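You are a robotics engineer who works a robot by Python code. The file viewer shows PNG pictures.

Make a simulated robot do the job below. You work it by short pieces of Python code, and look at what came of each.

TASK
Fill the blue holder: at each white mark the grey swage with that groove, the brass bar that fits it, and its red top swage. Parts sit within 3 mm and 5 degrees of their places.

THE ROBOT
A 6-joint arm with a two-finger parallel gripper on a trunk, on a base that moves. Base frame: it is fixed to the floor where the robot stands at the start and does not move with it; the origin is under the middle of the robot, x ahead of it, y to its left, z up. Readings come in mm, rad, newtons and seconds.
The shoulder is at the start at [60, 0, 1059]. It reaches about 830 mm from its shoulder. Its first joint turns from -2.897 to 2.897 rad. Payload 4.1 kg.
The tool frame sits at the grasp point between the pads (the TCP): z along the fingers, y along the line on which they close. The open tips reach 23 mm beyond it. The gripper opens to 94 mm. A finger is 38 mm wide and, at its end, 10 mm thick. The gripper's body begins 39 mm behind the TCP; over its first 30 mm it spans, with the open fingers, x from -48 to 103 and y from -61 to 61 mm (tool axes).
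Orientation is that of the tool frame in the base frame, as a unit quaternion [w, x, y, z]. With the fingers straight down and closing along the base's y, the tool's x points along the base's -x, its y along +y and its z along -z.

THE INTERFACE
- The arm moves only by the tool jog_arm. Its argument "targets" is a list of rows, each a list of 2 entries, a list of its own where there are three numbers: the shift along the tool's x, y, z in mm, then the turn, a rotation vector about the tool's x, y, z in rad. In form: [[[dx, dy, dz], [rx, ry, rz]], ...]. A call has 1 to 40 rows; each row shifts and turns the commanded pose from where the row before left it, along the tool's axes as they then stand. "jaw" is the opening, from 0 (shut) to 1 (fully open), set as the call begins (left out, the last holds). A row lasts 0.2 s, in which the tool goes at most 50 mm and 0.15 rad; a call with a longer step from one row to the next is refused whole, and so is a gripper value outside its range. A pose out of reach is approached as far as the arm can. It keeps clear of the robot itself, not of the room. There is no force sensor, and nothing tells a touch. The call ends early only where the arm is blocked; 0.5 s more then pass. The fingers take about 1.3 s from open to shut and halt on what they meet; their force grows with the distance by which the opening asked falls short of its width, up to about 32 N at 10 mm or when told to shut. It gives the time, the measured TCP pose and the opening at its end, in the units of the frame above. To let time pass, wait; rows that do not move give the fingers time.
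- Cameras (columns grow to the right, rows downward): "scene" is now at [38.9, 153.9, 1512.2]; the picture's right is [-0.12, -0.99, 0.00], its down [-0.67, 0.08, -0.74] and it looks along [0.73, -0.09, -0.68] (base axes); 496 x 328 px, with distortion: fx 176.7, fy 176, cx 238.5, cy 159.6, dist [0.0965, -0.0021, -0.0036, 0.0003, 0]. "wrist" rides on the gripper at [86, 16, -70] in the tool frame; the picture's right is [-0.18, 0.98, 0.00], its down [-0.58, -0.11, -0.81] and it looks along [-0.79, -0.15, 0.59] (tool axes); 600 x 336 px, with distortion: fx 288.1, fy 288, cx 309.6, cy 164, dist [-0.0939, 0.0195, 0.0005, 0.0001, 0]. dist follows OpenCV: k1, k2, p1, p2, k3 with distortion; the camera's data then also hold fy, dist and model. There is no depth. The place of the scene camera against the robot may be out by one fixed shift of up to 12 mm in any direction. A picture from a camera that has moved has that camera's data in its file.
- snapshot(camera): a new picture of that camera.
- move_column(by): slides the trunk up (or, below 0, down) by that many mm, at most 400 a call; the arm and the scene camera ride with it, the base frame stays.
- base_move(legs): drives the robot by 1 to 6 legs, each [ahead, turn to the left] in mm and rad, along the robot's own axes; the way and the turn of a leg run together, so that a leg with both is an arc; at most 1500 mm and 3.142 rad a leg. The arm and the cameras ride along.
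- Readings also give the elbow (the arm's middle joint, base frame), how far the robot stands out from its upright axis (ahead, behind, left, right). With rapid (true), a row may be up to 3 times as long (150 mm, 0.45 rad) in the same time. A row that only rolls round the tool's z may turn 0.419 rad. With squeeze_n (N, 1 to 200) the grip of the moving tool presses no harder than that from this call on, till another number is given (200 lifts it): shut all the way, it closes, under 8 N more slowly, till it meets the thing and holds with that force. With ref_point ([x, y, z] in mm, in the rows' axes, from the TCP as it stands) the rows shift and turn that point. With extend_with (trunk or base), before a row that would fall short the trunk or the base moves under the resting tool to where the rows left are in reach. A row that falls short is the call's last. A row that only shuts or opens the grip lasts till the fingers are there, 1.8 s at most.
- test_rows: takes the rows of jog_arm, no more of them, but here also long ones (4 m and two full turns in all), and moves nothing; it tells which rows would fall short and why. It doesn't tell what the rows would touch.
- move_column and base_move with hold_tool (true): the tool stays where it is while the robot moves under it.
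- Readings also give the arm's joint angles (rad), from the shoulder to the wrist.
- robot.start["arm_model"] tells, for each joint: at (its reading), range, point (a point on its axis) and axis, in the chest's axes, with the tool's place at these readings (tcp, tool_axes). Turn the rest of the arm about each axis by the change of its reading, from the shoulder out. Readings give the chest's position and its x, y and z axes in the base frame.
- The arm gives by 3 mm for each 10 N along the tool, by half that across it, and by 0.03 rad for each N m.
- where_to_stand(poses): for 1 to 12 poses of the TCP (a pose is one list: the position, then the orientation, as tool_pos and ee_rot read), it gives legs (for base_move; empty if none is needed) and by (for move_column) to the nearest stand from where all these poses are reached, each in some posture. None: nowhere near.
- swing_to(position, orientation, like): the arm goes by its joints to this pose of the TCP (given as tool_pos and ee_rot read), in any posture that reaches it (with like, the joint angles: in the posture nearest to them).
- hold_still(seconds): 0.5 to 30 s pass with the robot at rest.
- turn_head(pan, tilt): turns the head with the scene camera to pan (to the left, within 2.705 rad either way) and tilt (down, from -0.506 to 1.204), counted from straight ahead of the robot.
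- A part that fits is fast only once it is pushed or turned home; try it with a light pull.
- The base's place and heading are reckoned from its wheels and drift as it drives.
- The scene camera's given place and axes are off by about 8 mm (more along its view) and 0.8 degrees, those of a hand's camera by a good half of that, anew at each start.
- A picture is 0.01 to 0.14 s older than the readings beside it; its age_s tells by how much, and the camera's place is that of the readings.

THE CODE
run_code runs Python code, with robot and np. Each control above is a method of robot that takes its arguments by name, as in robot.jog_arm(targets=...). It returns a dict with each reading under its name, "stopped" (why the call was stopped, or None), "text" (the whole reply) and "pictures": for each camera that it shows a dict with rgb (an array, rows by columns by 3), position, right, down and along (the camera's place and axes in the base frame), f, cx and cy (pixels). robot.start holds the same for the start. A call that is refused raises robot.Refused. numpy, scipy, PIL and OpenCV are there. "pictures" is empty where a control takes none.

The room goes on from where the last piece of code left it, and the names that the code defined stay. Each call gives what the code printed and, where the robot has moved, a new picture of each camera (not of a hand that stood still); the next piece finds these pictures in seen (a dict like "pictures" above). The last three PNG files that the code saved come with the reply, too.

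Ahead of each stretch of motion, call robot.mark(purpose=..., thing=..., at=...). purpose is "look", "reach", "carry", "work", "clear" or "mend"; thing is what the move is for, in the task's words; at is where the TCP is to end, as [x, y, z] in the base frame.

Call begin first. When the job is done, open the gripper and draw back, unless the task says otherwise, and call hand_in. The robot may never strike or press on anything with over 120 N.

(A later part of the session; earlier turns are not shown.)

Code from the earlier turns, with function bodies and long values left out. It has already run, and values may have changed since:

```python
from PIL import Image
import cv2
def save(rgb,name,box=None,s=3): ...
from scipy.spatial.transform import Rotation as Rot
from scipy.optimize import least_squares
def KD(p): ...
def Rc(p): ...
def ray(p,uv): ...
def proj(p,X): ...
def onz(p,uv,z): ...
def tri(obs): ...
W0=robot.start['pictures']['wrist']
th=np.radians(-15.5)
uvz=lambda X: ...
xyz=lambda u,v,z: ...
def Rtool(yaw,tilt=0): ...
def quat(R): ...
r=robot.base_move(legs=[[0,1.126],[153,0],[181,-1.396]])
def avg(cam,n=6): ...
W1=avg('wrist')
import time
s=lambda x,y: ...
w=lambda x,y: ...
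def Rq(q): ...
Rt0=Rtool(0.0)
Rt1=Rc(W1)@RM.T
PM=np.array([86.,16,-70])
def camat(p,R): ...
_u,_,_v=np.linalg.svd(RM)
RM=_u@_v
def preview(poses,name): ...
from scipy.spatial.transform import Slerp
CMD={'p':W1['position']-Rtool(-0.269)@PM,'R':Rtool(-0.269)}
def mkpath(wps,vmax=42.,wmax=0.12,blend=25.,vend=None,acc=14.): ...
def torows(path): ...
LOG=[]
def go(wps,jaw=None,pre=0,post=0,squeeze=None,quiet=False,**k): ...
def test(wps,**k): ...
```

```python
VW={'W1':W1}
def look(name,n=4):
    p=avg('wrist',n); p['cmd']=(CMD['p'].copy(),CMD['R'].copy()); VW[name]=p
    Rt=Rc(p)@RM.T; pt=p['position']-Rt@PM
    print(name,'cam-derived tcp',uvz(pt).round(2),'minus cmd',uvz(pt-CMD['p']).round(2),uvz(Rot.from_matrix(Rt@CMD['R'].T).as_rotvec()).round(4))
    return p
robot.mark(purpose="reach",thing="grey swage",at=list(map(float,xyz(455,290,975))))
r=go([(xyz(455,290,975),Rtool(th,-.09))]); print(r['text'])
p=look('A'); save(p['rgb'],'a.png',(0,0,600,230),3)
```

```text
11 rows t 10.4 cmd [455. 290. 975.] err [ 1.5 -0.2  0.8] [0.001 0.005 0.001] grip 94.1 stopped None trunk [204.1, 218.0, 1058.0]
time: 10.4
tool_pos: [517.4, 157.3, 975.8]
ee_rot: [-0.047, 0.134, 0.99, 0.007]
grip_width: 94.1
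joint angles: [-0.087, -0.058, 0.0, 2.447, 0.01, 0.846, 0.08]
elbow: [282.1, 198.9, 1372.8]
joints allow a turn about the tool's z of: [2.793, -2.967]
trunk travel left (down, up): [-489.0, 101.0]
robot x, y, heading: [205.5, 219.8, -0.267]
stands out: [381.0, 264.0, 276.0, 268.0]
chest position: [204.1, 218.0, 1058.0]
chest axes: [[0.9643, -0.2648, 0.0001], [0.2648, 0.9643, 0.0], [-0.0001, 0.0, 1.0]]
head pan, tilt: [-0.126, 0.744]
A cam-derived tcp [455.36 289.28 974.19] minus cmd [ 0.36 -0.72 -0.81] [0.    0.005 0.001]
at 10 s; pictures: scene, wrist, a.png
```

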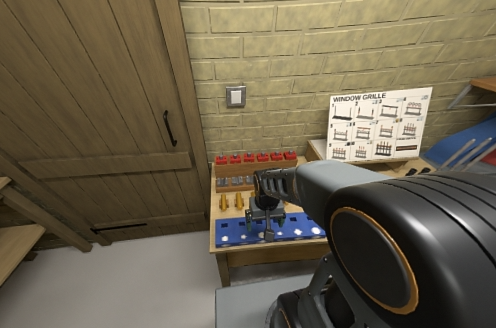

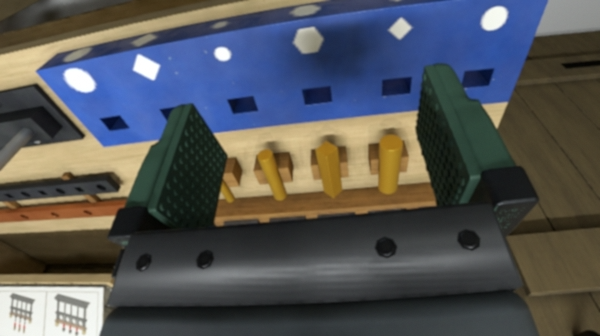

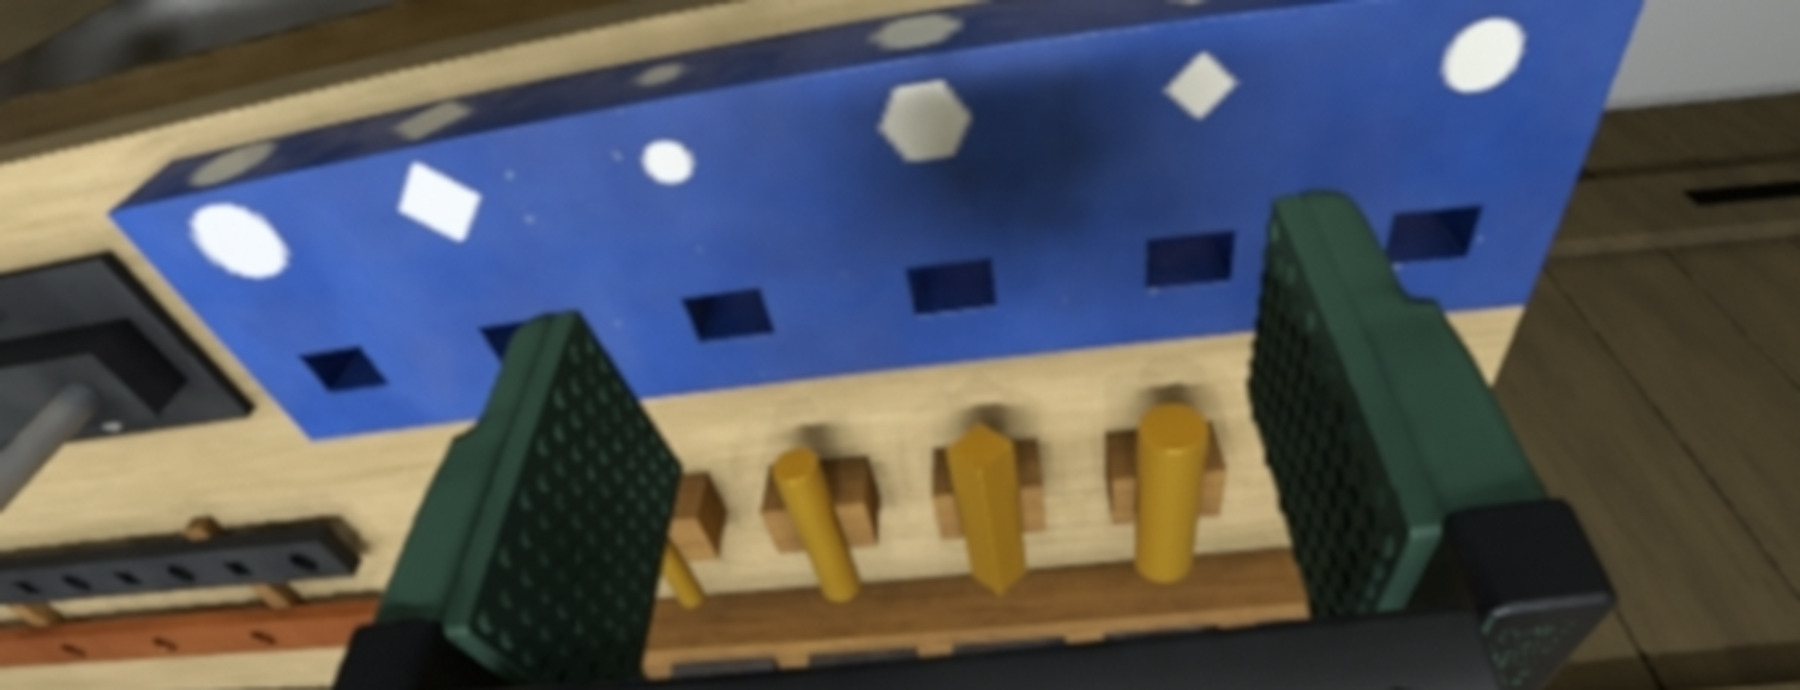

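```python
robot.mark(purpose="reach",thing="grey swage",at=list(map(float,xyz(565,290,930))))
r=go([(xyz(565,290,930),Rtool(th,.1))])
p=look('B'); save(p['rgb'],'a.png',(0,0,600,230),3)
```

```text
6 rows t 11.9 cmd [565. 290. 930.] err [-0.4 -0.1 -0.4] [-0.005  0.004  0.001] grip 94.1 stopped None trunk [204.3, 218.0, 1058.0]
B cam-derived tcp [564.63 290.25 928.81] minus cmd [-0.37  0.25 -1.19] [-0.004  0.006  0.002]
at 12 s; pictures: scene, wrist, a.png
```

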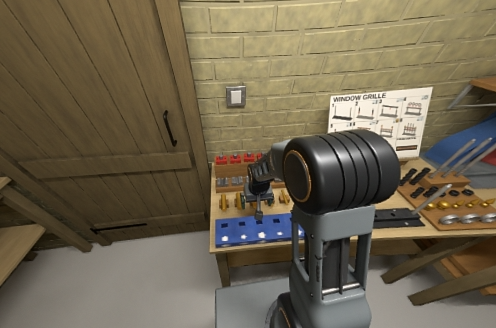

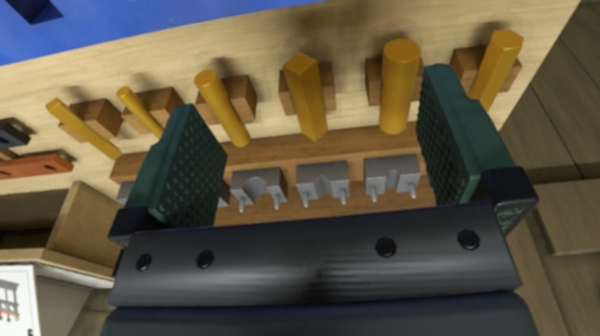

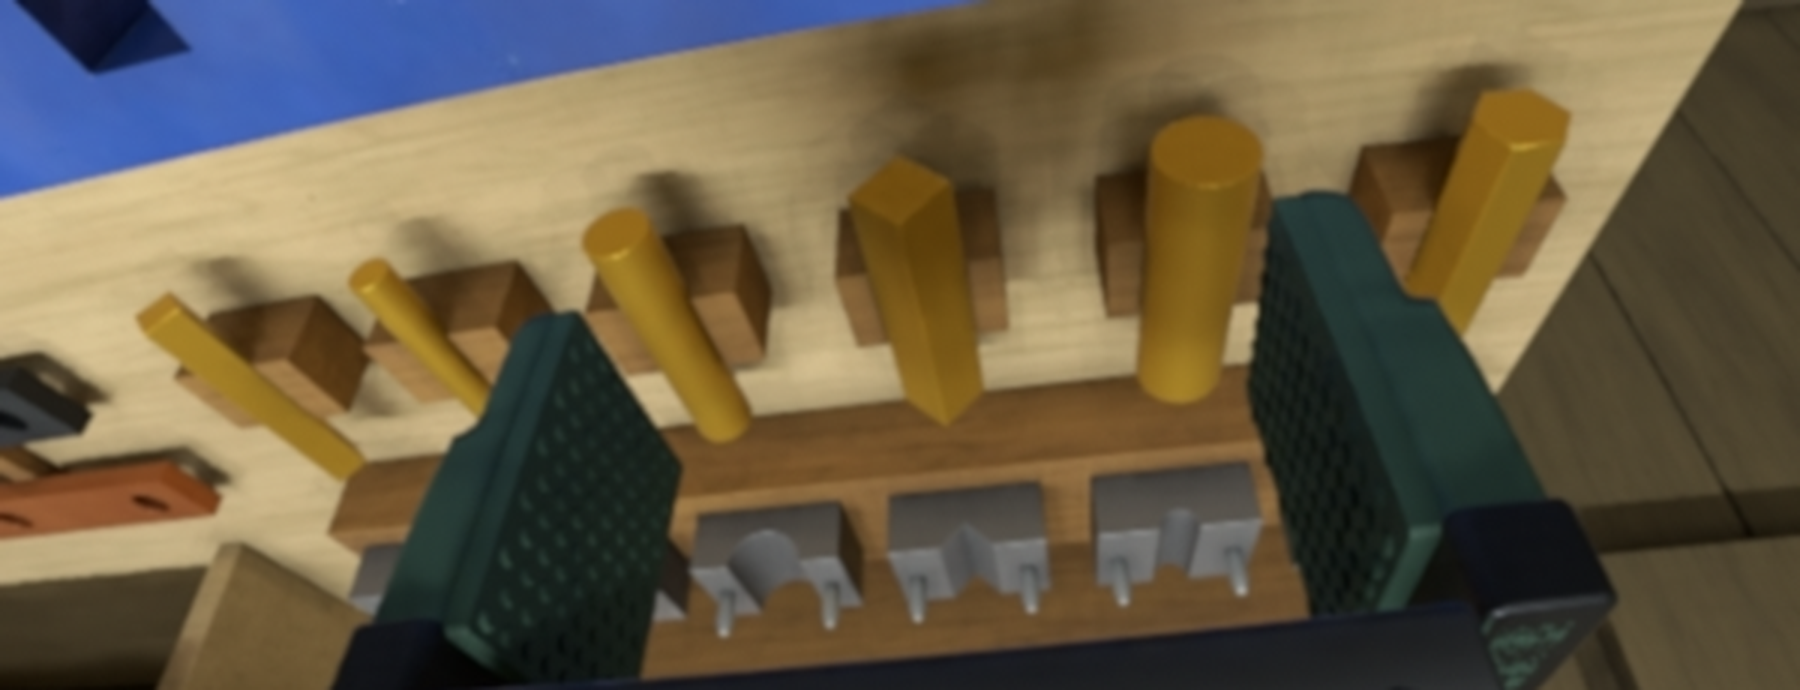

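```python
A=VW['A'];B=VW['B']
a=lambda x,y:(x/3-.5,y/3-.5)
for n,o in [('bar2 near',[(A,a(1173,428)),(B,a(1206,152))]),('bar3 near',[(A,a(981,447)),(B,a(901,192))]),('bar4 near',[(A,a(796,465)),(B,a(616,234))]),
 ('bar3 far top',[(A,a(1000,594)),(B,a(947,426)),(W1,w(802,232))]),('bar3 near top',[(A,a(981,470)),(B,a(903,223))]),
 ('bar5 near',[(B,a(370,277)),(W1,w(387,32))]),('bar6 near',[(B,a(157,315)),(W1,w(148,62))]),
 ('greyrack FR top',[(B,a(331,533)),(W1,w(58,390))]),('g3 pinL',[(B,a(1031,608)),(W1,w(832,447))]),('g3 pinL?',[(B,a(831,623)),(W1,w(832,447))]),('g pin',[(B,a(1031,608)),(W1,w(1037,428))]),('g pin2',[(B,a(1242,591)),(W1,w(1037,428))]),('g pin3',[(B,a(1242,591)),(W1,w(1238,410))])]:
    X,e=tri(o); print(n,uvz(X),e)
for z in (810,815):
  for pts in ([(302,355),(360,346),(386,382),(331,392)],[(683,298),(760,288),(773,331),(699,341)],[(907,269),(991,259),(996,303),(916,313)],[(1146,241),(1235,231),(1231,277),(1147,288)],[(1394,213),(1481,206),(1470,252),(1386,262)],[(109,213),(311,439),(1524,304)]):
    print(z,[uvz(onz(A,a(*q),z))[:2].round(1) for q in pts])
  print([uvz(onz(B,a(*q),z))[:2].round(1) for q in [(96,74),(190,48),(0,197),(980,0)]])
print([uvz(onz(B,a(*q),835))[:2].round(1) for q in [(694,568),(842,554),(890,552),(1045,533),(1093,534),(1258,515)]])
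save(B['rgb'],'a.png',(210,140,440,220),7)
```

```text
bar2 near [613.693 349.733 817.887] [0.2, 0.2]
bar3 near [608.087 276.971 822.331] [0.7, 0.7]
bar4 near [600.557 207.302 828.439] [0.9, 0.9]
bar3 far top [682.834 274.332 837.728] [0.7, 1.5, 1.5]
bar3 near top [607.333 277.24  834.597] [0.2, 0.2]
bar5 near [600.658 133.931 826.76 ] [0.6, 0.6]
bar6 near [598.066  62.637 827.439] [0.5, 0.5]
greyrack FR top [710.891  23.942 832.807] [1.3, 1.3]
g3 pinL [748.635 290.98  871.246] [1.6, 1.6]
g3 pinL? [692.279 247.68  910.679] [15.3, 15.3]
g pin [690.219 304.281 913.73 ] [17.3, 17.3]
g pin2 [749.082 362.059 872.263] [1.3, 1.3]
g pin3 [691.803 360.989 914.451] [19.0, 19.0]
810 [array([527. ,  30.1]), array([527.7,  56.5]), array([545.6,  55.2]), array([545.9,  28.6])]
810 [array([531.2, 186.1]), array([532.2, 213.6]), array([550.4, 212.3]), array([549.9, 184.6])]
810 [array([533.6, 263.9]), array([534.5, 291.6]), array([552. , 290.9]), array([551.5, 263.4])]
810 [array([535.8, 341.4]), array([536.5, 369.4]), array([554.1, 369.2]), array([554.2, 341.5])]
810 [array([537.2, 419.2]), array([538.5, 446.7]), array([555.7, 447.5]), array([555.7, 420.1])]
810 [array([459. ,   4.8]), array([567.5,   0.8]), array([580.3, 472.4])]
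[array([541.9,  98.1]), array([542.2, 125.9]), array([563.9,  36. ]), array([571.5, 301.2])]
815 [array([523.8,  35.8]), array([524.6,  61.6]), array([542.1,  60.3]), array([542.4,  34.4])]
815 [array([528. , 188.6]), array([528.9, 215.5]), array([546.8, 214.2]), array([546.3, 187.1])]
815 [array([530.3, 264.8]), array([531.2, 291.9]), array([548.4, 291.2]), array([547.9, 264.2])]
815 [array([532.5, 340.6]), array([533.2, 368.1]), array([550.4, 367.9]), array([550.5, 340.8])]
815 [array([533.9, 416.9]), array([535.1, 443.7]), array([552. , 444.5]), array([552. , 417.7])]
815 [array([457.3,  11. ]), array([563.6,   7.1]), array([576.1, 468.9])]
[array([540. , 103.9]), array([540.3, 130.9]), array([561.4,  43.5]), array([568.8, 301.3])]
[array([766.8, 155.6]), array([767. , 218.4]), array([769.2, 237.4]), array([766.1, 298.6]), array([770.8, 316.7]), array([768.8, 378.5])]
at 12 s; pictures: a.png
```

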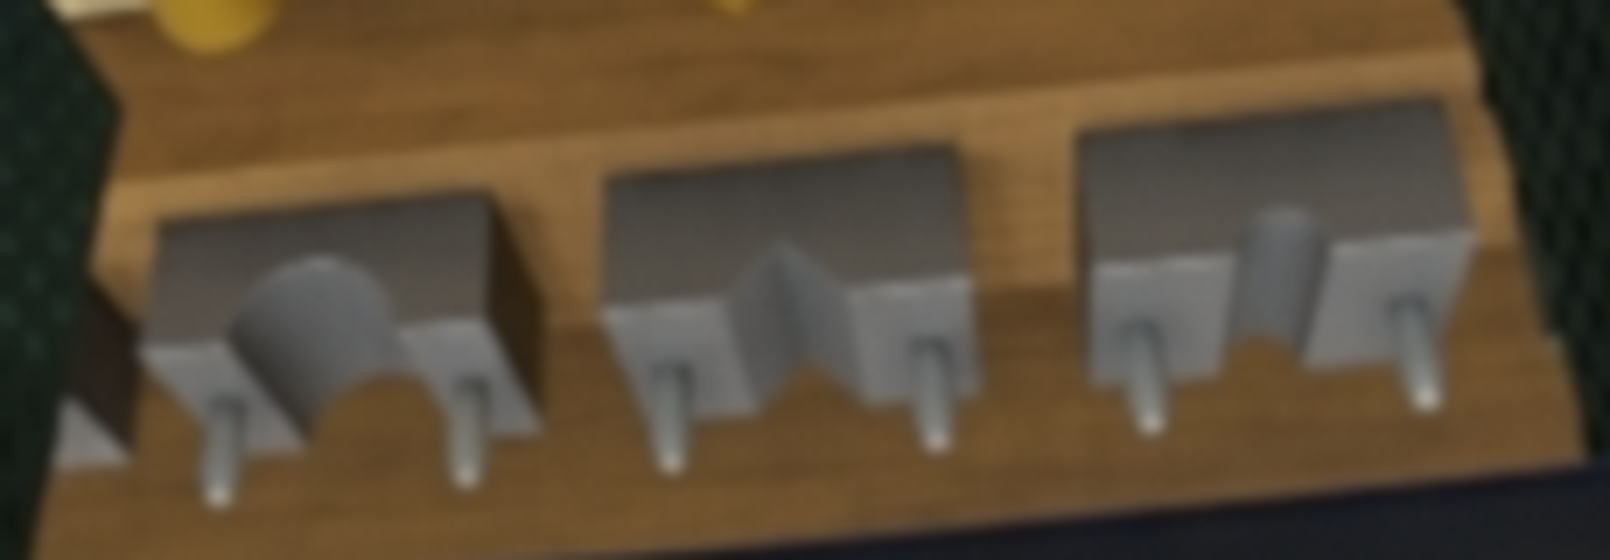

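```python
PAR={};SIG={}
def par(n,v,s=None):
    if n not in PAR: PAR[n]=float(v)
    SIG[n]=(float(v),s)
for k in 'xyz': par('cr'+k,0,.008); par('cp'+k,0,3.)
par('psi',np.radians(-17));par('bz',800)
for n,v in dict(hu0=445,hu1=555,hv0=40,hv1=480,hz=828,hcu=525,hcv=445,P=72,ha=8.5,hb=13,gu0=705,gz=833,gv0=40,gv1=480,W=52,D=32,H=24,pv=19,pH=18,bL=80).items(): par(n,v)
for i in range(1,7):
    par(f'gu{i}_',735,10);par(f'gv{i}_',445-72*(i-1),20);par(f'gy{i}_',0,.02)
    par(f'bu{i}_',635,20);par(f'bv{i}_',445-72*(i-1),20);par(f'bz{i}_',826,10);par(f'by{i}_',0,.02)
def addview(n,sp=.4,sr=.0012):
    for k in 'xyz': par(f'{n}.p{k}',0,sp);par(f'{n}.r{k}',0,sr)
for n in VW: addview(n)
def toolpose(n,P=None):
    P=P or PAR; p=VW[n]; Rt=Rc(p)@RM.T; pt=p['position']-Rt@PM
    return pt+np.array([P[f'{n}.p{k}'] for k in 'xyz']), Rot.from_rotvec([P[f'{n}.r{k}'] for k in 'xyz']).as_matrix()@Rt
def mount(P=None):
    P=P or PAR
    return PM+np.array([P['cp'+k] for k in 'xyz']),Rot.from_rotvec([P['cr'+k] for k in 'xyz']).as_matrix()@RM
def camfit(n,P=None):
    pt,Rt=toolpose(n,P); pm,rm=mount(P); return pt+Rt@pm,Rt@rm
KW,DW=KD(W1)
def pr(cam,X):
    Y=(np.asarray(X)-cam[0])@cam[1]; x=Y[...,0]/Y[...,2];y=Y[...,1]/Y[...,2];r2=x*x+y*y
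    f=1+DW[0]*r2+DW[1]*r2*r2
    return np.stack([KW[0,0]*(x*f+2*DW[2]*x*y+DW[3]*(r2+2*x*x))+KW[0,2],KW[1,1]*(y*f+DW[2]*(r2+2*y*y)+2*DW[3]*x*y)+KW[1,2]],-1)
def Rz(a): c,s_=np.cos(a),np.sin(a); return np.array([[c,-s_,0],[s_,c,0],[0,0,1.]])
def Wd(P,q): return np.asarray(q,float)@Rz(P['psi']).T
def hole(P,i,su,sv): return [P['hcu']+su*P['ha'],P['hcv']-(i-1)*P['P']+sv*P['hb'],P['hz']]
def gl(P,i,q): return np.array([P[f'gu{i}_'],P[f'gv{i}_'],P['gz']])+np.asarray(q,float)@Rz(P[f'gy{i}_']).T
def gc(P,i,su,sv,t): return gl(P,i,[su*P['D']/2,sv*P['W']/2,t*P['H']])
def bl(P,i,q): return np.array([P[f'bu{i}_'],P[f'bv{i}_'],P[f'bz{i}_']])+np.asarray(q,float)@Rz(P[f'by{i}_']).T
OB=[]
def ob(v,uv,f,s=.5): OB.append((v,np.array(uv),f,s))
for i,pts in {6:[(302,355),(360,346),(386,382),(331,392)],4:[(683,298),(760,288),(773,331),(699,341)],3:[(907,269),(991,259),(996,303),(916,313)],2:[(1146,241),(1235,231),(1231,277),(1147,288)],1:[(1394,213),(1481,206),(1470,252),(1386,262)]}.items():
    for q,(su,sv) in zip(pts,[(-1,-1),(-1,1),(1,1),(1,-1)]): ob('A',a(*q),lambda P,i=i,su=su,sv=sv:hole(P,i,su,sv))
ob('B',a(96,74),lambda P:hole(P,5,1,-1));ob('B',a(190,48),lambda P:hole(P,5,1,1))
ob('A',a(109,213),lambda P:[P['hu0'],P['hv0'],P['hz']]);ob('A',a(311,439),lambda P:[P['hu1'],P['hv0'],P['hz']]);ob('A',a(1524,304),lambda P:[P['hu1'],P['hv1'],P['hz']]);ob('A',a(172,161),lambda P:[P['hu0'],P['hv0'],P['bz']])
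b7=lambda x,y:(210+x/7-.5,140+y/7-.5)
for i,L in {4:[(160,222,-1,-1,0),(492,189,-1,1,0),(140,348,-1,-1,1),(487,318,-1,1,1),(541,430,1,1,1)],3:[(606,178,-1,-1,0),(957,145,-1,1,0),(606,308,-1,-1,1),(970,276,-1,1,1)],2:[(1078,131,-1,-1,0),(1442,98,-1,1,0),(1091,264,-1,-1,1),(1473,231,-1,1,1),(1092,381,1,-1,1)]}.items():
    for x,y,su,sv,t in L: ob('B',b7(x,y),lambda P,i=i,su=su,sv=sv,t=t:gc(P,i,su,sv,t))
for i,L in {4:[(219,498),(466,478)],3:[(672,465),(936,443)],2:[(1150,425),(1427,402)]}.items():
    for q,sv in zip(L,(-1,1)): ob('B',b7(*q),lambda P,i=i,sv=sv:gl(P,i,[0,sv*P['pv'],P['H']+P['pH']]))
for i,L in {3:[(724,459),(832,447)],2:[(925,441),(1037,428)],1:[(1122,418),(1238,410)],6:[(119,522),(224,508)],5:[(317,499),(428,484)]}.items():
    for q,sv in zip(L,(-1,1)): ob('W1',w(*q),lambda P,i=i,sv=sv:gl(P,i,[0,sv*P['pv'],P['H']+P['pH']]),.8)
for i,L in {3:[(688,349),(832,336)],2:[(884,329),(1029,315)],1:[(1080,310),(1226,298)],6:[(90,412),(235,397)],5:[(287,392),(433,376)]}.items():
    for q,sv in zip(L,(-1,1)): ob('W1',w(*q),lambda P,i=i,sv=sv:gc(P,i,-1,sv,0),.8)
ob('W1',w(58,390),lambda P:[P['gu0'],P['gv0'],P['gz']]);ob('W1',w(52,342),lambda P:[P['gu0'],P['gv0'],P['bz']]);ob('W1',w(1270,268),lambda P:[P['gu0'],P['gv1'],P['gz']]);ob('W1',w(1215,220),lambda P:[P['gu0'],P['gv1'],P['bz']])
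ob('B',a(331,533),lambda P:[P['gu0'],P['gv0'],P['gz']])
for v,i,q in [('A',2,a(1173,428)),('B',2,a(1206,152)),('A',3,a(981,447)),('B',3,a(901,192)),('A',4,a(796,465)),('B',4,a(616,234)),('B',5,a(370,277)),('W1',5,w(387,32)),('B',6,a(157,315)),('W1',6,w(148,62)),('B',1,a(1523,119))]:
    ob(v,q,lambda P,i=i:bl(P,i,[-P['bL']/2,0,0]))
par('b3r',12,3)
for v,q,e in [('A',a(1000,594),1),('B',a(947,426),1),('W1',w(802,232),1),('A',a(981,470),-1),('B',a(903,223),-1)]: ob(v,q,lambda P,e=e:bl(P,3,[e*P['bL']/2,0,P['b3r']]))
def solve(res,free=None,verbose=True):
    names=[n for n in PAR if free is None or free(n)]
    def f(x):
        P=dict(PAR);P.update(zip(names,x))
        pri=[(P[n]-SIG[n][0])/(SIG[n][1] or 100.) for n in names]
        return np.r_[res(P),pri]
    sc=np.array([.003 if (n in('psi',) or '.r' in n or n[:2] in('cr','gy','by','ry')) else 1. for n in names])
    o=least_squares(f,[PAR[n] for n in names],x_scale=sc,loss='soft_l1',f_scale=2.,max_nfev=25)
    PAR.update(zip(names,map(float,o.x)))
    sd=np.sqrt(np.diag(np.linalg.pinv(o.jac.T@o.jac)))
    return dict(zip(names,sd)),res(PAR)
def res_pts(P):
    C={n:camfit(n,P) for n in VW}
    return np.concatenate([(pr(C[v],Wd(P,f(P)))-uv)/s for v,uv,f,s in OB])
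def show(sd,flt=lambda n:True): print('  '.join(f'{n}={PAR[n]:.4g}±{sd[n]:.2g}' if abs(PAR[n])<10 else f'{n}={PAR[n]:.2f}±{sd[n]:.2f}' for n in sd if flt(n)))
sd,rs=solve(res_pts);print(np.sqrt(np.mean(rs**2)),np.abs(rs).max());show(sd)
```

```text
0.600442555450323 1.6281609249555231
crx=-0.002169±0.0015  cpx=2.89±2.3  cry=0.004378±0.0031  cpy=1.034±2.7  crz=0.005311±0.0033  cpz=-2.294±2.4  psi=-0.3036±0.0035  bz=801.43±2.93  hu0=445.49±2.60  hu1=544.21±2.50  hv0=46.99±3.28  hv1=476.09±3.29  hz=833.49±2.87  hcu=515.16±2.48  hcv=439.93±3.15  P=71.24±0.42  ha=8.146±0.13  hb=12.45±0.13  gu0=705.13±2.61  gz=833.91±2.62  gv0=47.71±3.17  gv1=474.68±3.42  W=53.26±0.36  D=39.45±0.90  H=22.25±0.34  pv=19.79±0.21  pH=16.65±0.34  bL=79.17±0.81  gu1_=734.79±2.75  gv1_=438.13±3.37  gy1_=-0.005138±0.017  bu1_=632.50±7.71  bv1_=441.17±7.04  bz1_=824.82±8.88  by1_=0.0001508±0.02  gu2_=735.45±2.65  gv2_=367.68±3.15  gy2_=-0.0004174±0.0095  bu2_=630.52±4.22  bv2_=368.05±3.28  bz2_=827.33±4.63  by2_=0.0001943±0.02  gu3_=735.88±2.64  gv3_=296.73±3.09  gy3_=-0.006669±0.011  bu3_=630.12±2.68  bv3_=297.43±3.03  bz3_=828.19±2.79  by3_=-0.01061±0.0055  gu4_=736.19±2.69  gv4_=225.20±3.09  gy4_=-0.007811±0.011  bu4_=628.55±3.33  bv4_=227.35±3.37  bz4_=829.82±3.78  by4_=6.533e-05±0.02  gu5_=734.82±2.75  gv5_=154.49±3.17  gy5_=-0.00309±0.018  bu5_=630.78±2.66  bv5_=154.66±3.17  bz5_=827.80±2.57  by5_=9.255e-05±0.02  gu6_=734.69±2.73  gv6_=83.71±3.18  gy6_=-0.004945±0.018  bu6_=630.17±2.65  bv6_=83.28±3.20  bz6_=828.26±2.56  by6_=6.801e-05±0.02  W1.px=0.05137±0.39  W1.rx=0.000454±0.0011  W1.py=0.09929±0.39  W1.ry=-0.0006207±0.0012  W1.pz=0.1913±0.41  W1.rz=0.0002586±0.0011  A.px=0.252±0.39  A.rx=-0.000265±0.0011  A.py=-0.1835±0.36  A.ry=-0.0001732±0.0011  A.pz=0.2003±0.38  A.rz=2.14e-05±0.0011  B.px=-0.2974±0.4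  B.rx=-8.003e-05±0.0011  B.py=0.09447±0.36  B.ry=0.0009003±0.0012  B.pz=-0.4569±0.44  B.rz=-0.0004192±0.0011  b3r=11.04±0.64
at 12 s; pictures: none, as the robot has not moved
```

```python
def zoom(rgb,box,s,gam=1.,marks=None,lines=None,grid=10):
    x0,y0,x1,y1=box
    im=np.clip(np.asarray(rgb,float)/255,0,1)**gam*255
    im=np.array(Image.fromarray(im.astype(np.uint8)).crop(box).resize(((x1-x0)*s,(y1-y0)*s),Image.BICUBIC))
    T=lambda q:(int(round(((q[0]-x0+.5)*s-.5)*8)),int(round(((q[1]-y0+.5)*s-.5)*8)))
    for L in lines or []:
        L=np.asarray(L)
        if np.abs(L).max()<3000: cv2.polylines(im,[np.array([T(q) for q in L],np.int32)],False,(0,255,0),1,cv2.LINE_AA,3)
    for q in marks if marks is not None else []:
        if np.abs(q).max()<3000: cv2.circle(im,T(q),16,(255,0,255),-1,cv2.LINE_AA,3)
    return im
def out(im,n): Image.fromarray(im).save(n)
def toolcam(P=None): return mount(P)
tc=toolcam()
def fl(g):
    Ls=[]
    for sg in (-1,1):
        y=sg*g/2
        Ls.append(pr(tc,np.array([[19,y,-25],[19,y,23],[-19,y,23],[-19,y,-25]])))
        Ls.append(pr(tc,np.array([[19,y,23],[19,y+sg*10,23],[19,y+sg*10,0]])))
    return Ls
out(zoom(B['rgb'],(100,90,250,250),7,.6,lines=fl(94.1)),'a.png');out(zoom(B['rgb'],(400,50,550,240),6,.6,lines=fl(94.1)),'b.png')
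```

```text
at 12 s; pictures: a.png, b.png
```

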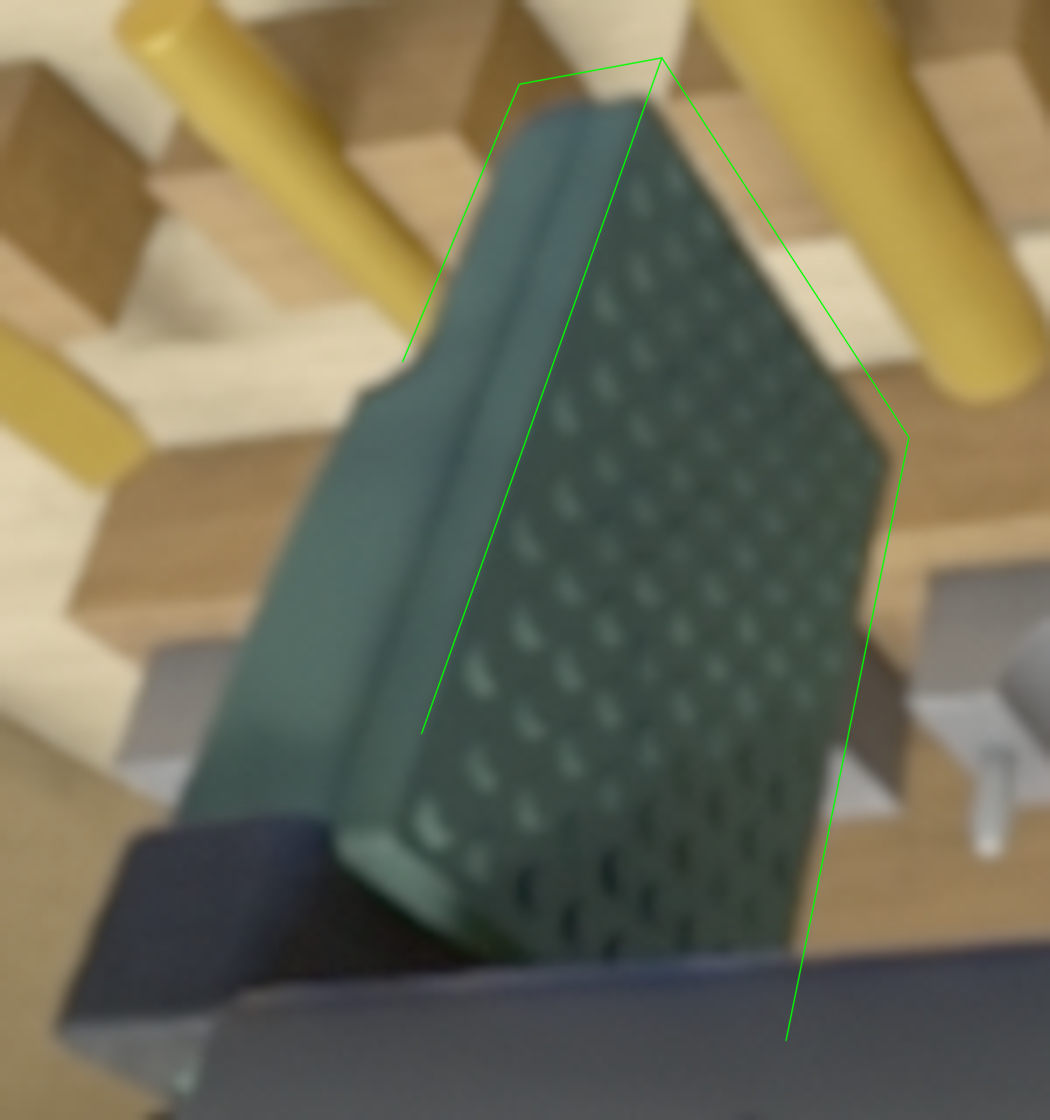

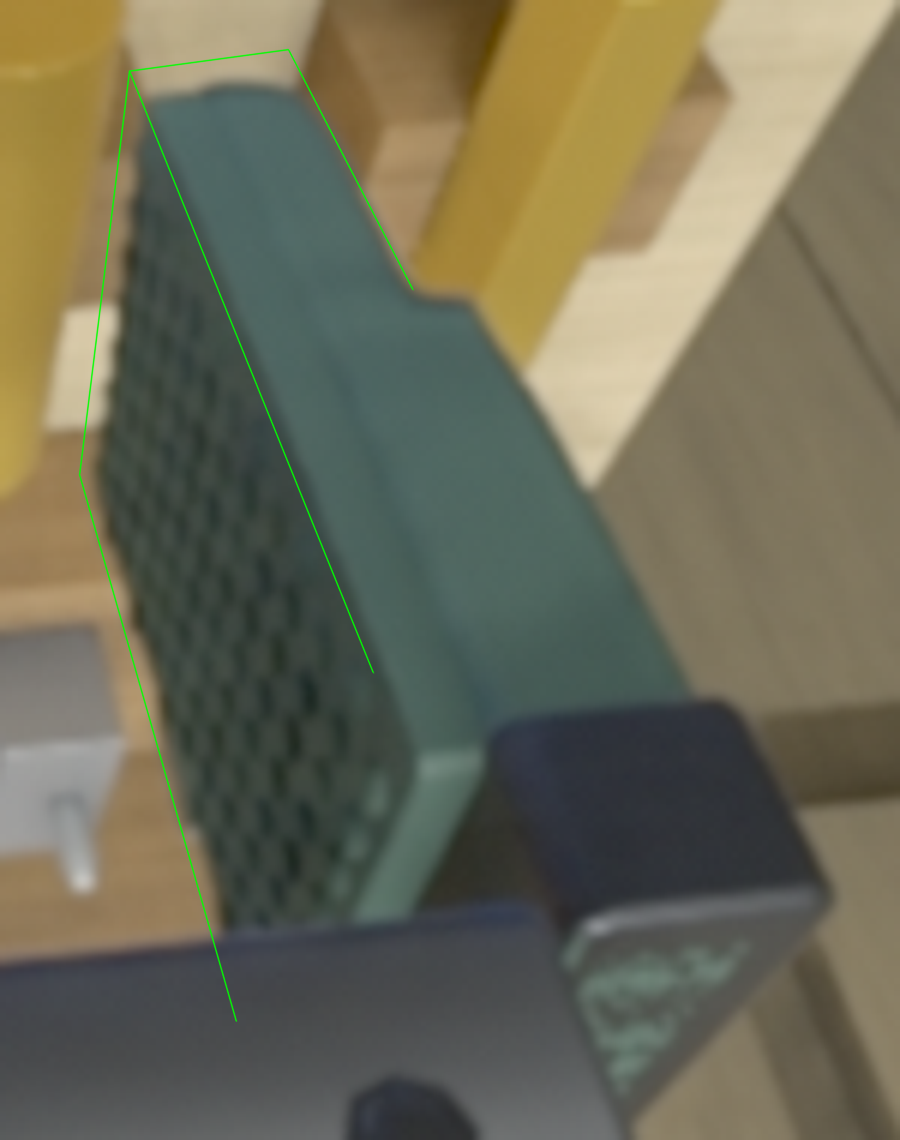

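```python
def cent(rgb,c,r=9):
    g=rgb.mean(2);x0,y0=int(c[0]-r),int(c[1]-r);t=g[y0:y0+2*r+1,x0:x0+2*r+1];return t
l7=lambda x,y:(100+(x+.5)/7-.5,90+(y+.5)/7-.5); r6=lambda x,y:(400+(x+.5)/6-.5,50+(y+.5)/6-.5)
out(np.hstack([zoom(B['rgb'],(c[0]-14,c[1]-14,c[0]+14,c[1]+14),14,.5) for c in [(144,262),(205,259),(386,246),(469,240)]]),'a.png')
par('fx',18.7,.6);par('ftz',22.4,.6);par('fe',.3,.3);par('fz2',-28,10)
FO=[]
def fpair(l,r_,f,s=.5):
    FO.append((np.array(l),lambda P:np.array(f(P))*[1,-1,1],s));FO.append((np.array(r_),lambda P:np.array(f(P)),s))
fpair(l7(650,98),r6(143,100),lambda P:[P['fx'],47.05+P['fe'],P['ftz']])
fpair(l7(891,463),r6(97,478),lambda P:[-P['fx'],47.05+P['fe'],P['ftz']],.8)
fpair(l7(395,828),r6(415,755),lambda P:[P['fx'],47.05+P['fe'],P['fz2']],.7)
par('st_y',60,10);par('st_z',0,10);par('st_x',19,1)
fpair(l7(360,395),r6(472,302),lambda P:[P['st_x'],P['st_y'],P['st_z']],.7)
par('k_y',60,20);par('k_z',-35,20);par('k_x',25,20)
fpair(l7(55,1030),r6(832,897),lambda P:[P['k_x'],P['k_y'],P['k_z']],.7)
def res_f(P):
    c=mount(P); return np.concatenate([(pr(c,f(P))-uv)/s for uv,f,s in FO])
sd,rs=solve(lambda P:np.r_[res_pts(P),res_f(P)]);print(np.sqrt(np.mean(rs**2)),rs[-20:]);show(sd,lambda n:'.' not in n and not n.endswith('_'))
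```

```text
0.5960859465451972 [ 0.304 -0.303  0.876 -0.105  0.311 -1.15  -0.333  1.554 -0.118 -0.083 -0.501  0.229 -0.389 -0.07  -0.256  0.05   0.008  0.25  -0.027 -0.196]
crx=-0.00315±0.0012  cpx=2.406±0.62  cry=0.006081±0.0026  cpy=1.143±0.28  crz=0.008489±0.002  cpz=-0.6055±0.85  psi=-0.307±0.0021  bz=799.03±1.56  hu0=444.75±1.03  hu1=543.68±1.22  hv0=48.11±1.75  hv1=478.19±1.68  hz=831.08±1.43  hcu=514.58±1.06  hcv=441.89±1.43  P=71.40±0.39  ha=8.161±0.13  hb=12.48±0.13  gu0=704.57±1.38  gz=831.53±1.25  gv0=49.46±1.48  gv1=476.69±1.91  W=53.32±0.36  D=39.43±0.89  H=22.30±0.34  pv=19.81±0.21  pH=16.66±0.34  bL=79.14±0.80  b3r=11.09±0.64  fx=18.06±0.26  ftz=22.27±0.58  fe=0.4556±0.29  fz2=-27.73±0.69  st_y=59.70±0.71  st_z=0.2947±0.95  st_x=18.42±0.71  k_y=61.52±0.76  k_z=-37.44±0.80  k_x=19.17±0.82
at 12 s; pictures: a.png
```

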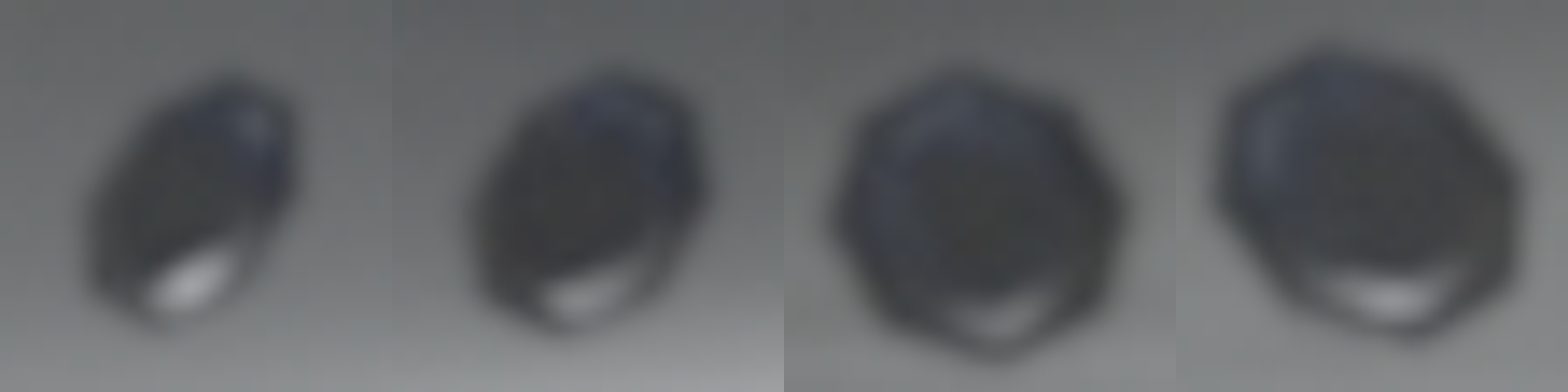

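```python
from scipy.ndimage import map_coordinates, gaussian_filter
par('s_x',33,15);par('s_z',-50,15);par('s_y1',20,15);par('s_y2',35,15)
fpair((204.6,259.1),(385.5,246.8),lambda P:[P['s_x'],P['s_y1'],P['s_z']],.4)
fpair((143.2,262.0),(468.2,239.4),lambda P:[P['s_x'],P['s_y2'],P['s_z']],.4)
par('gu1',765);par('ru0',790,20);par('rz',895,20)
for n in VW: VW[n].setdefault('grip',94.1); VW[n].setdefault('gone',set())
# ---- scene description: boxes (centre,yaw,half) in bench frame and edges
def boxes(P,vw):
    Bx=[(np.array([(P['hu0']+P['hu1'])/2,(P['hv0']+P['hv1'])/2,P['hz']-16]),0,np.array([(P['hu1']-P['hu0'])/2,(P['hv1']-P['hv0'])/2,16])),
        (np.array([P['gu0']+30,(P['gv0']+P['gv1'])/2,P['gz']-16]),0,np.array([30,(P['gv1']-P['gv0'])/2,16]))]
    for i in range(1,7):
        if f'g{i}' not in vw['gone']:
            Bx.append((gl(P,i,[0,0,P['H']/2]),P[f'gy{i}_'],np.array([P['D'],P['W'],P['H']])/2))
            for sv in(-1,1): Bx.append((gl(P,i,[0,sv*P['pv'],P['H']+P['pH']/2]),0,np.array([4,4,P['pH']/2+1])))
        if f'b{i}' not in vw['gone']: Bx.append((bl(P,i,[0,0,0]),0,np.array([42,14,14])))
    for f in XBOX: Bx+=f(P,vw)
    return Bx
XBOX=[];XEDGE=[]
def gripboxes(g):
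    return [(np.array([0,sg*(g/2+6.5),-10]),np.array([21.5,9,35.5])) for sg in(-1,1)]+[(np.array([0,0,-70]),np.array([36,56,31]))]
def hit(o,X,c,h):
    d=X-o; d=np.where(np.abs(d)<1e-9,1e-9,d)
    t1=(c-h-o)/d;t2=(c+h-o)/d
    tn=np.minimum(t1,t2).max(-1);tf=np.maximum(t1,t2).min(-1)
    return (tn<tf)&(tn<1)&(tf>0)
def visible(P,n,X):
    vw=VW[n];cam=camfit(n,P); o=cam[0]@Rz(P['psi']); ok=np.ones(len(X),bool)
    for c,y,h in boxes(P,vw):
        R=Rz(y); ok&=~hit((o-c)@R,(X-c)@R,np.zeros(3),h-.25)
    pt,Rt=toolpose(n,P); Xt=(Wd(P,X)-pt)@Rt; ot=mount(P)[0]
    for c,h in gripboxes(vw['grip'])+vw.get('held',[]): ok&=~hit(ot,Xt,c,h)
    uv=pr(cam,Wd(P,X)); Y=(Wd(P,X)-cam[0])@cam[1]
    return ok&(uv[:,0]>5)&(uv[:,0]<594)&(uv[:,1]>5)&(uv[:,1]<330)&(Y[:,2]>20)&(np.abs(Y[:,0]/Y[:,2])<1.4)&(np.abs(Y[:,1]/Y[:,2])<.8)
def blockedges(name,T,D,W,H,gw=15,up=True):
    E={}
    t,b=(H,0) if up else (0,H)   # t: grooved face, b: plain face
    for sv in(-1,1):
        y=sv*W/2
        E[f'{name}fv{sv}']=(T([-D/2,y,0]),T([-D/2,y,H]));E[f'{name}bv{sv}']=(T([D/2,y,0]),T([D/2,y,H]))
        E[f'{name}ts{sv}']=(T([-D/2,y,H]),T([D/2,y,H]));E[f'{name}bs{sv}']=(T([-D/2,y,0]),T([D/2,y,0]))
        E[f'{name}fg{sv}']=(T([-D/2,sv*gw,t]),T([-D/2,y,t]))
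    E[f'{name}fp']=(T([-D/2,-W/2,b]),T([-D/2,W/2,b]))
    return E
def edges(P,vw):
    E={}
    c=[(P['hu0'],P['hv0']),(P['hu0'],P['hv1']),(P['hu1'],P['hv1']),(P['hu1'],P['hv0'])]
    for k in range(4): E[f'h{k}']=(np.array([*c[k],P['hz']]),np.array([*c[(k+1)%4],P['hz']]))
    E['hb']=(np.array([*c[0],P['bz']]),np.array([*c[1],P['bz']]))
    for i in range(1,7):
        if f'h{i}' not in vw['gone']:
            c=[(-1,-1),(-1,1),(1,1),(1,-1)]
            for k in range(4): E[f'hole{i}{k}']=(np.array(hole(P,i,*c[k])),np.array(hole(P,i,*c[(k+1)%4])))
        if f'g{i}' not in vw['gone']: E.update(blockedges(f'g{i}',lambda q:gl(P,i,q),P['D'],P['W'],P['H']))
    E['grt']=(np.array([P['gu0'],P['gv0'],P['gz']]),np.array([P['gu0'],P['gv1'],P['gz']]))
    E['grb']=(np.array([P['gu0'],P['gv0'],P['bz']]),np.array([P['gu0'],P['gv1'],P['bz']]))
    for f in XEDGE: E.update(f(P,vw))
    return E
def findedge(img,uv,nr,tg,rng=2.5,thr=5.):
    ts=np.arange(-rng-1.5,rng+1.51,.25)
    pr_=np.zeros((len(uv),len(ts),3))
    for off in(-1,0,1):
        Q=uv[:,None]+nr[:,None]*ts[None,:,None]+tg[:,None]*off
        for c in range(3): pr_[...,c]+=map_coordinates(img[c],[Q[...,1],Q[...,0]],order=3,prefilter=False,mode='nearest')/3
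    g=np.linalg.norm(pr_[:,6:]-pr_[:,:-6],axis=2)/1.5; t=ts[3:-3]
    k=g.argmax(1); ok=(k>1)&(k<len(t)-2); k=np.clip(k,2,len(t)-3); I=np.arange(len(uv))
    y0,y1,y2=g[I,k-2],g[I,k],g[I,k+2]; d=t[k]+.5*.5*(y0-y2)/np.minimum(y0-2*y1+y2,-1e-6)
    return d,ok&(y1>thr),y1
from scipy.ndimage import spline_filter
MEAS={}
def measure(n,rng=2.5,only=None):
    vw=VW[n];P=PAR;cam=camfit(n);M=[]
    if 'sp' not in vw: vw['sp']=[spline_filter(vw['rgb'][...,c].astype(float),3) for c in range(3)]
    E=edges(P,vw);K=[];T=[]
    for k,(p,q) in E.items():
        if only and not only(k): continue
        Lp=np.linalg.norm(q-p)*288/np.linalg.norm(Wd(P,(p+q)/2)-cam[0])
        uvp=pr(cam,Wd(P,np.array([p,q])))
        if np.abs(uvp).max()<1500: Lp=min(Lp,np.linalg.norm(uvp[1]-uvp[0]))
        if Lp<7: continue
        m=int(np.clip((Lp-5)/3,1,40)); tt=2.8/Lp+(1-5.6/Lp)*(np.arange(m)+.5)/m
        K+=[k]*m;T+=list(tt)
    K=np.array(K);T=np.array(T);Pp=np.array([E[k][0] for k in K]);Q=np.array([E[k][1] for k in K])
    X=Pp+(Q-Pp)*T[:,None];ok=visible(P,n,X);K,T,X,Pp,Q=K[ok],T[ok],X[ok],Pp[ok],Q[ok]
    uv=pr(cam,Wd(P,X));tg=pr(cam,Wd(P,X+(Q-Pp)*1e-3))-uv;tg/=np.linalg.norm(tg,axis=1)[:,None];nr=tg[:,::-1]*[1,-1]
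    d,ok,g=findedge(vw['sp'],uv,nr,tg,rng)
    ks=sorted(set(K[ok]));idx=np.array([ks.index(k) for k in K[ok]],int);cnt=np.bincount(idx)
    MEAS[n]=dict(ks=ks,idx=idx,T=T[ok],uv=(uv+nr*d[:,None])[ok],nr=nr[ok],s=.3*np.sqrt(np.maximum(cnt[idx]/3,1))*np.sqrt(1+(10/g[ok])**2))
def res_e1(P,n):
    m=MEAS[n];E=edges(P,VW[n]);Pp=np.array([E[k][0] for k in m['ks']])[m['idx']];Q=np.array([E[k][1] for k in m['ks']])[m['idx']]
    return ((pr(camfit(n,P),Wd(P,Pp+(Q-Pp)*m['T'][:,None]))-m['uv'])*m['nr']).sum(1)
def res_e(P,ns=None): return np.concatenate([res_e1(P,n)/MEAS[n]['s'] for n in (ns or MEAS)])
def overlay(n,box=(0,0,600,230),s=3,gam=.8):
    cam=camfit(n);Ls=[]
    for k,(p,q) in edges(PAR,VW[n]).items():
        X=p+(q-p)*np.linspace(0,1,24)[:,None];ok=visible(PAR,n,X);uv=pr(cam,Wd(PAR,X))
        Ls+=[uv[j:j+2] for j in range(23) if ok[j] and ok[j+1]]
    return zoom(VW[n]['rgb'],box,s,gam,lines=Ls,marks=MEAS[n]['uv'] if n in MEAS else None)
def fitall(it=2,free=None):
    for _ in range(it):
        for n in VW: measure(n)
        sd,rs=solve(lambda P:np.r_[res_pts(P)*.5,res_f(P),res_e(P)],free)
    print({n:(len(MEAS[n]['T']),round(float(np.sqrt(np.mean(res_e1(PAR,n)**2))),2)) for n in MEAS}); return sd
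t0=time.time();sd=fitall();print(time.time()-t0);show(sd,lambda n:n[0]!='b' or not n.endswith('_'))
out(overlay('A'),'a.png');out(overlay('B'),'b.png');out(overlay('W1',(330,0,600,180),5),'c.png')
```

```text
{'W1': (132, 0.47), 'A': (213, 0.27), 'B': (171, 0.36)}
18.89024519920349
crx=-0.004286±0.00084  cpx=2.52±0.61  cry=0.005105±0.0023  cpy=0.9484±0.24  crz=0.007438±0.0017  cpz=-0.5514±0.84  psi=-0.3069±0.0019  bz=799.18±1.25  hu0=444.66±0.88  hu1=544.18±0.97  hv0=48.54±1.33  hv1=479.12±1.29  hz=831.77±1.20  hcu=514.69±0.92  hcv=441.57±1.17  P=71.19±0.28  ha=8.422±0.071  hb=12.60±0.07  gu0=703.42±1.21  gz=831.75±1.16  gv0=50.31±1.56  gv1=476.29±1.89  W=54.42±0.21  D=38.36±0.61  H=22.90±0.17  pv=19.67±0.41  pH=16.70±0.48  bL=79.12±1.35  gu1_=733.87±1.32  gv1_=440.94±1.28  gy1_=0.003785±0.012  gu2_=733.93±1.26  gv2_=370.24±1.19  gy2_=0.03662±0.0072  gu3_=733.97±1.24  gv3_=298.99±1.13  gy3_=-0.008427±0.0083  gu4_=734.10±1.28  gv4_=227.17±1.12  gy4_=-0.006823±0.0067  gu5_=733.86±1.17  gv5_=156.47±1.13  gy5_=0.01146±0.015  gu6_=734.04±1.16  gv6_=85.69±1.14  gy6_=0.01095±0.015  W1.px=-0.08796±0.38  W1.rx=-0.0003598±0.001  W1.py=0.017±0.38  W1.ry=0.0003526±0.001  W1.pz=0.04632±0.38  W1.rz=0.000226±0.001  A.px=0.4185±0.38  A.rx=-0.0001037±0.00092  A.py=-0.2076±0.36  A.ry=-0.0005316±0.001  A.pz=0.3798±0.39  A.rz=0.0002753±0.00095  B.px=-0.2749±0.36  B.rx=-0.0001586±0.001  B.py=0.1891±0.35  B.ry=0.0003936±0.0011  B.pz=-0.4408±0.41  B.rz=-0.0003549±0.001  b3r=11.19±1.16  fx=18.08±0.26  ftz=22.26±0.58  fe=0.4478±0.29  fz2=-27.71±0.69  st_y=59.72±0.71  st_z=0.3414±0.95  st_x=18.40±0.72  k_y=61.46±0.76  k_z=-37.47±0.80  k_x=19.27±0.82  s_x=25.27±0.57  s_z=-48.04±0.75  s_y1=21.66±0.22  s_y2=39.43±0.39  gu1=765.00±100.00  ru0=790.00±20.00  rz=895.00±20.00
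at 12 s; pictures: a.png, b.png, c.png
```

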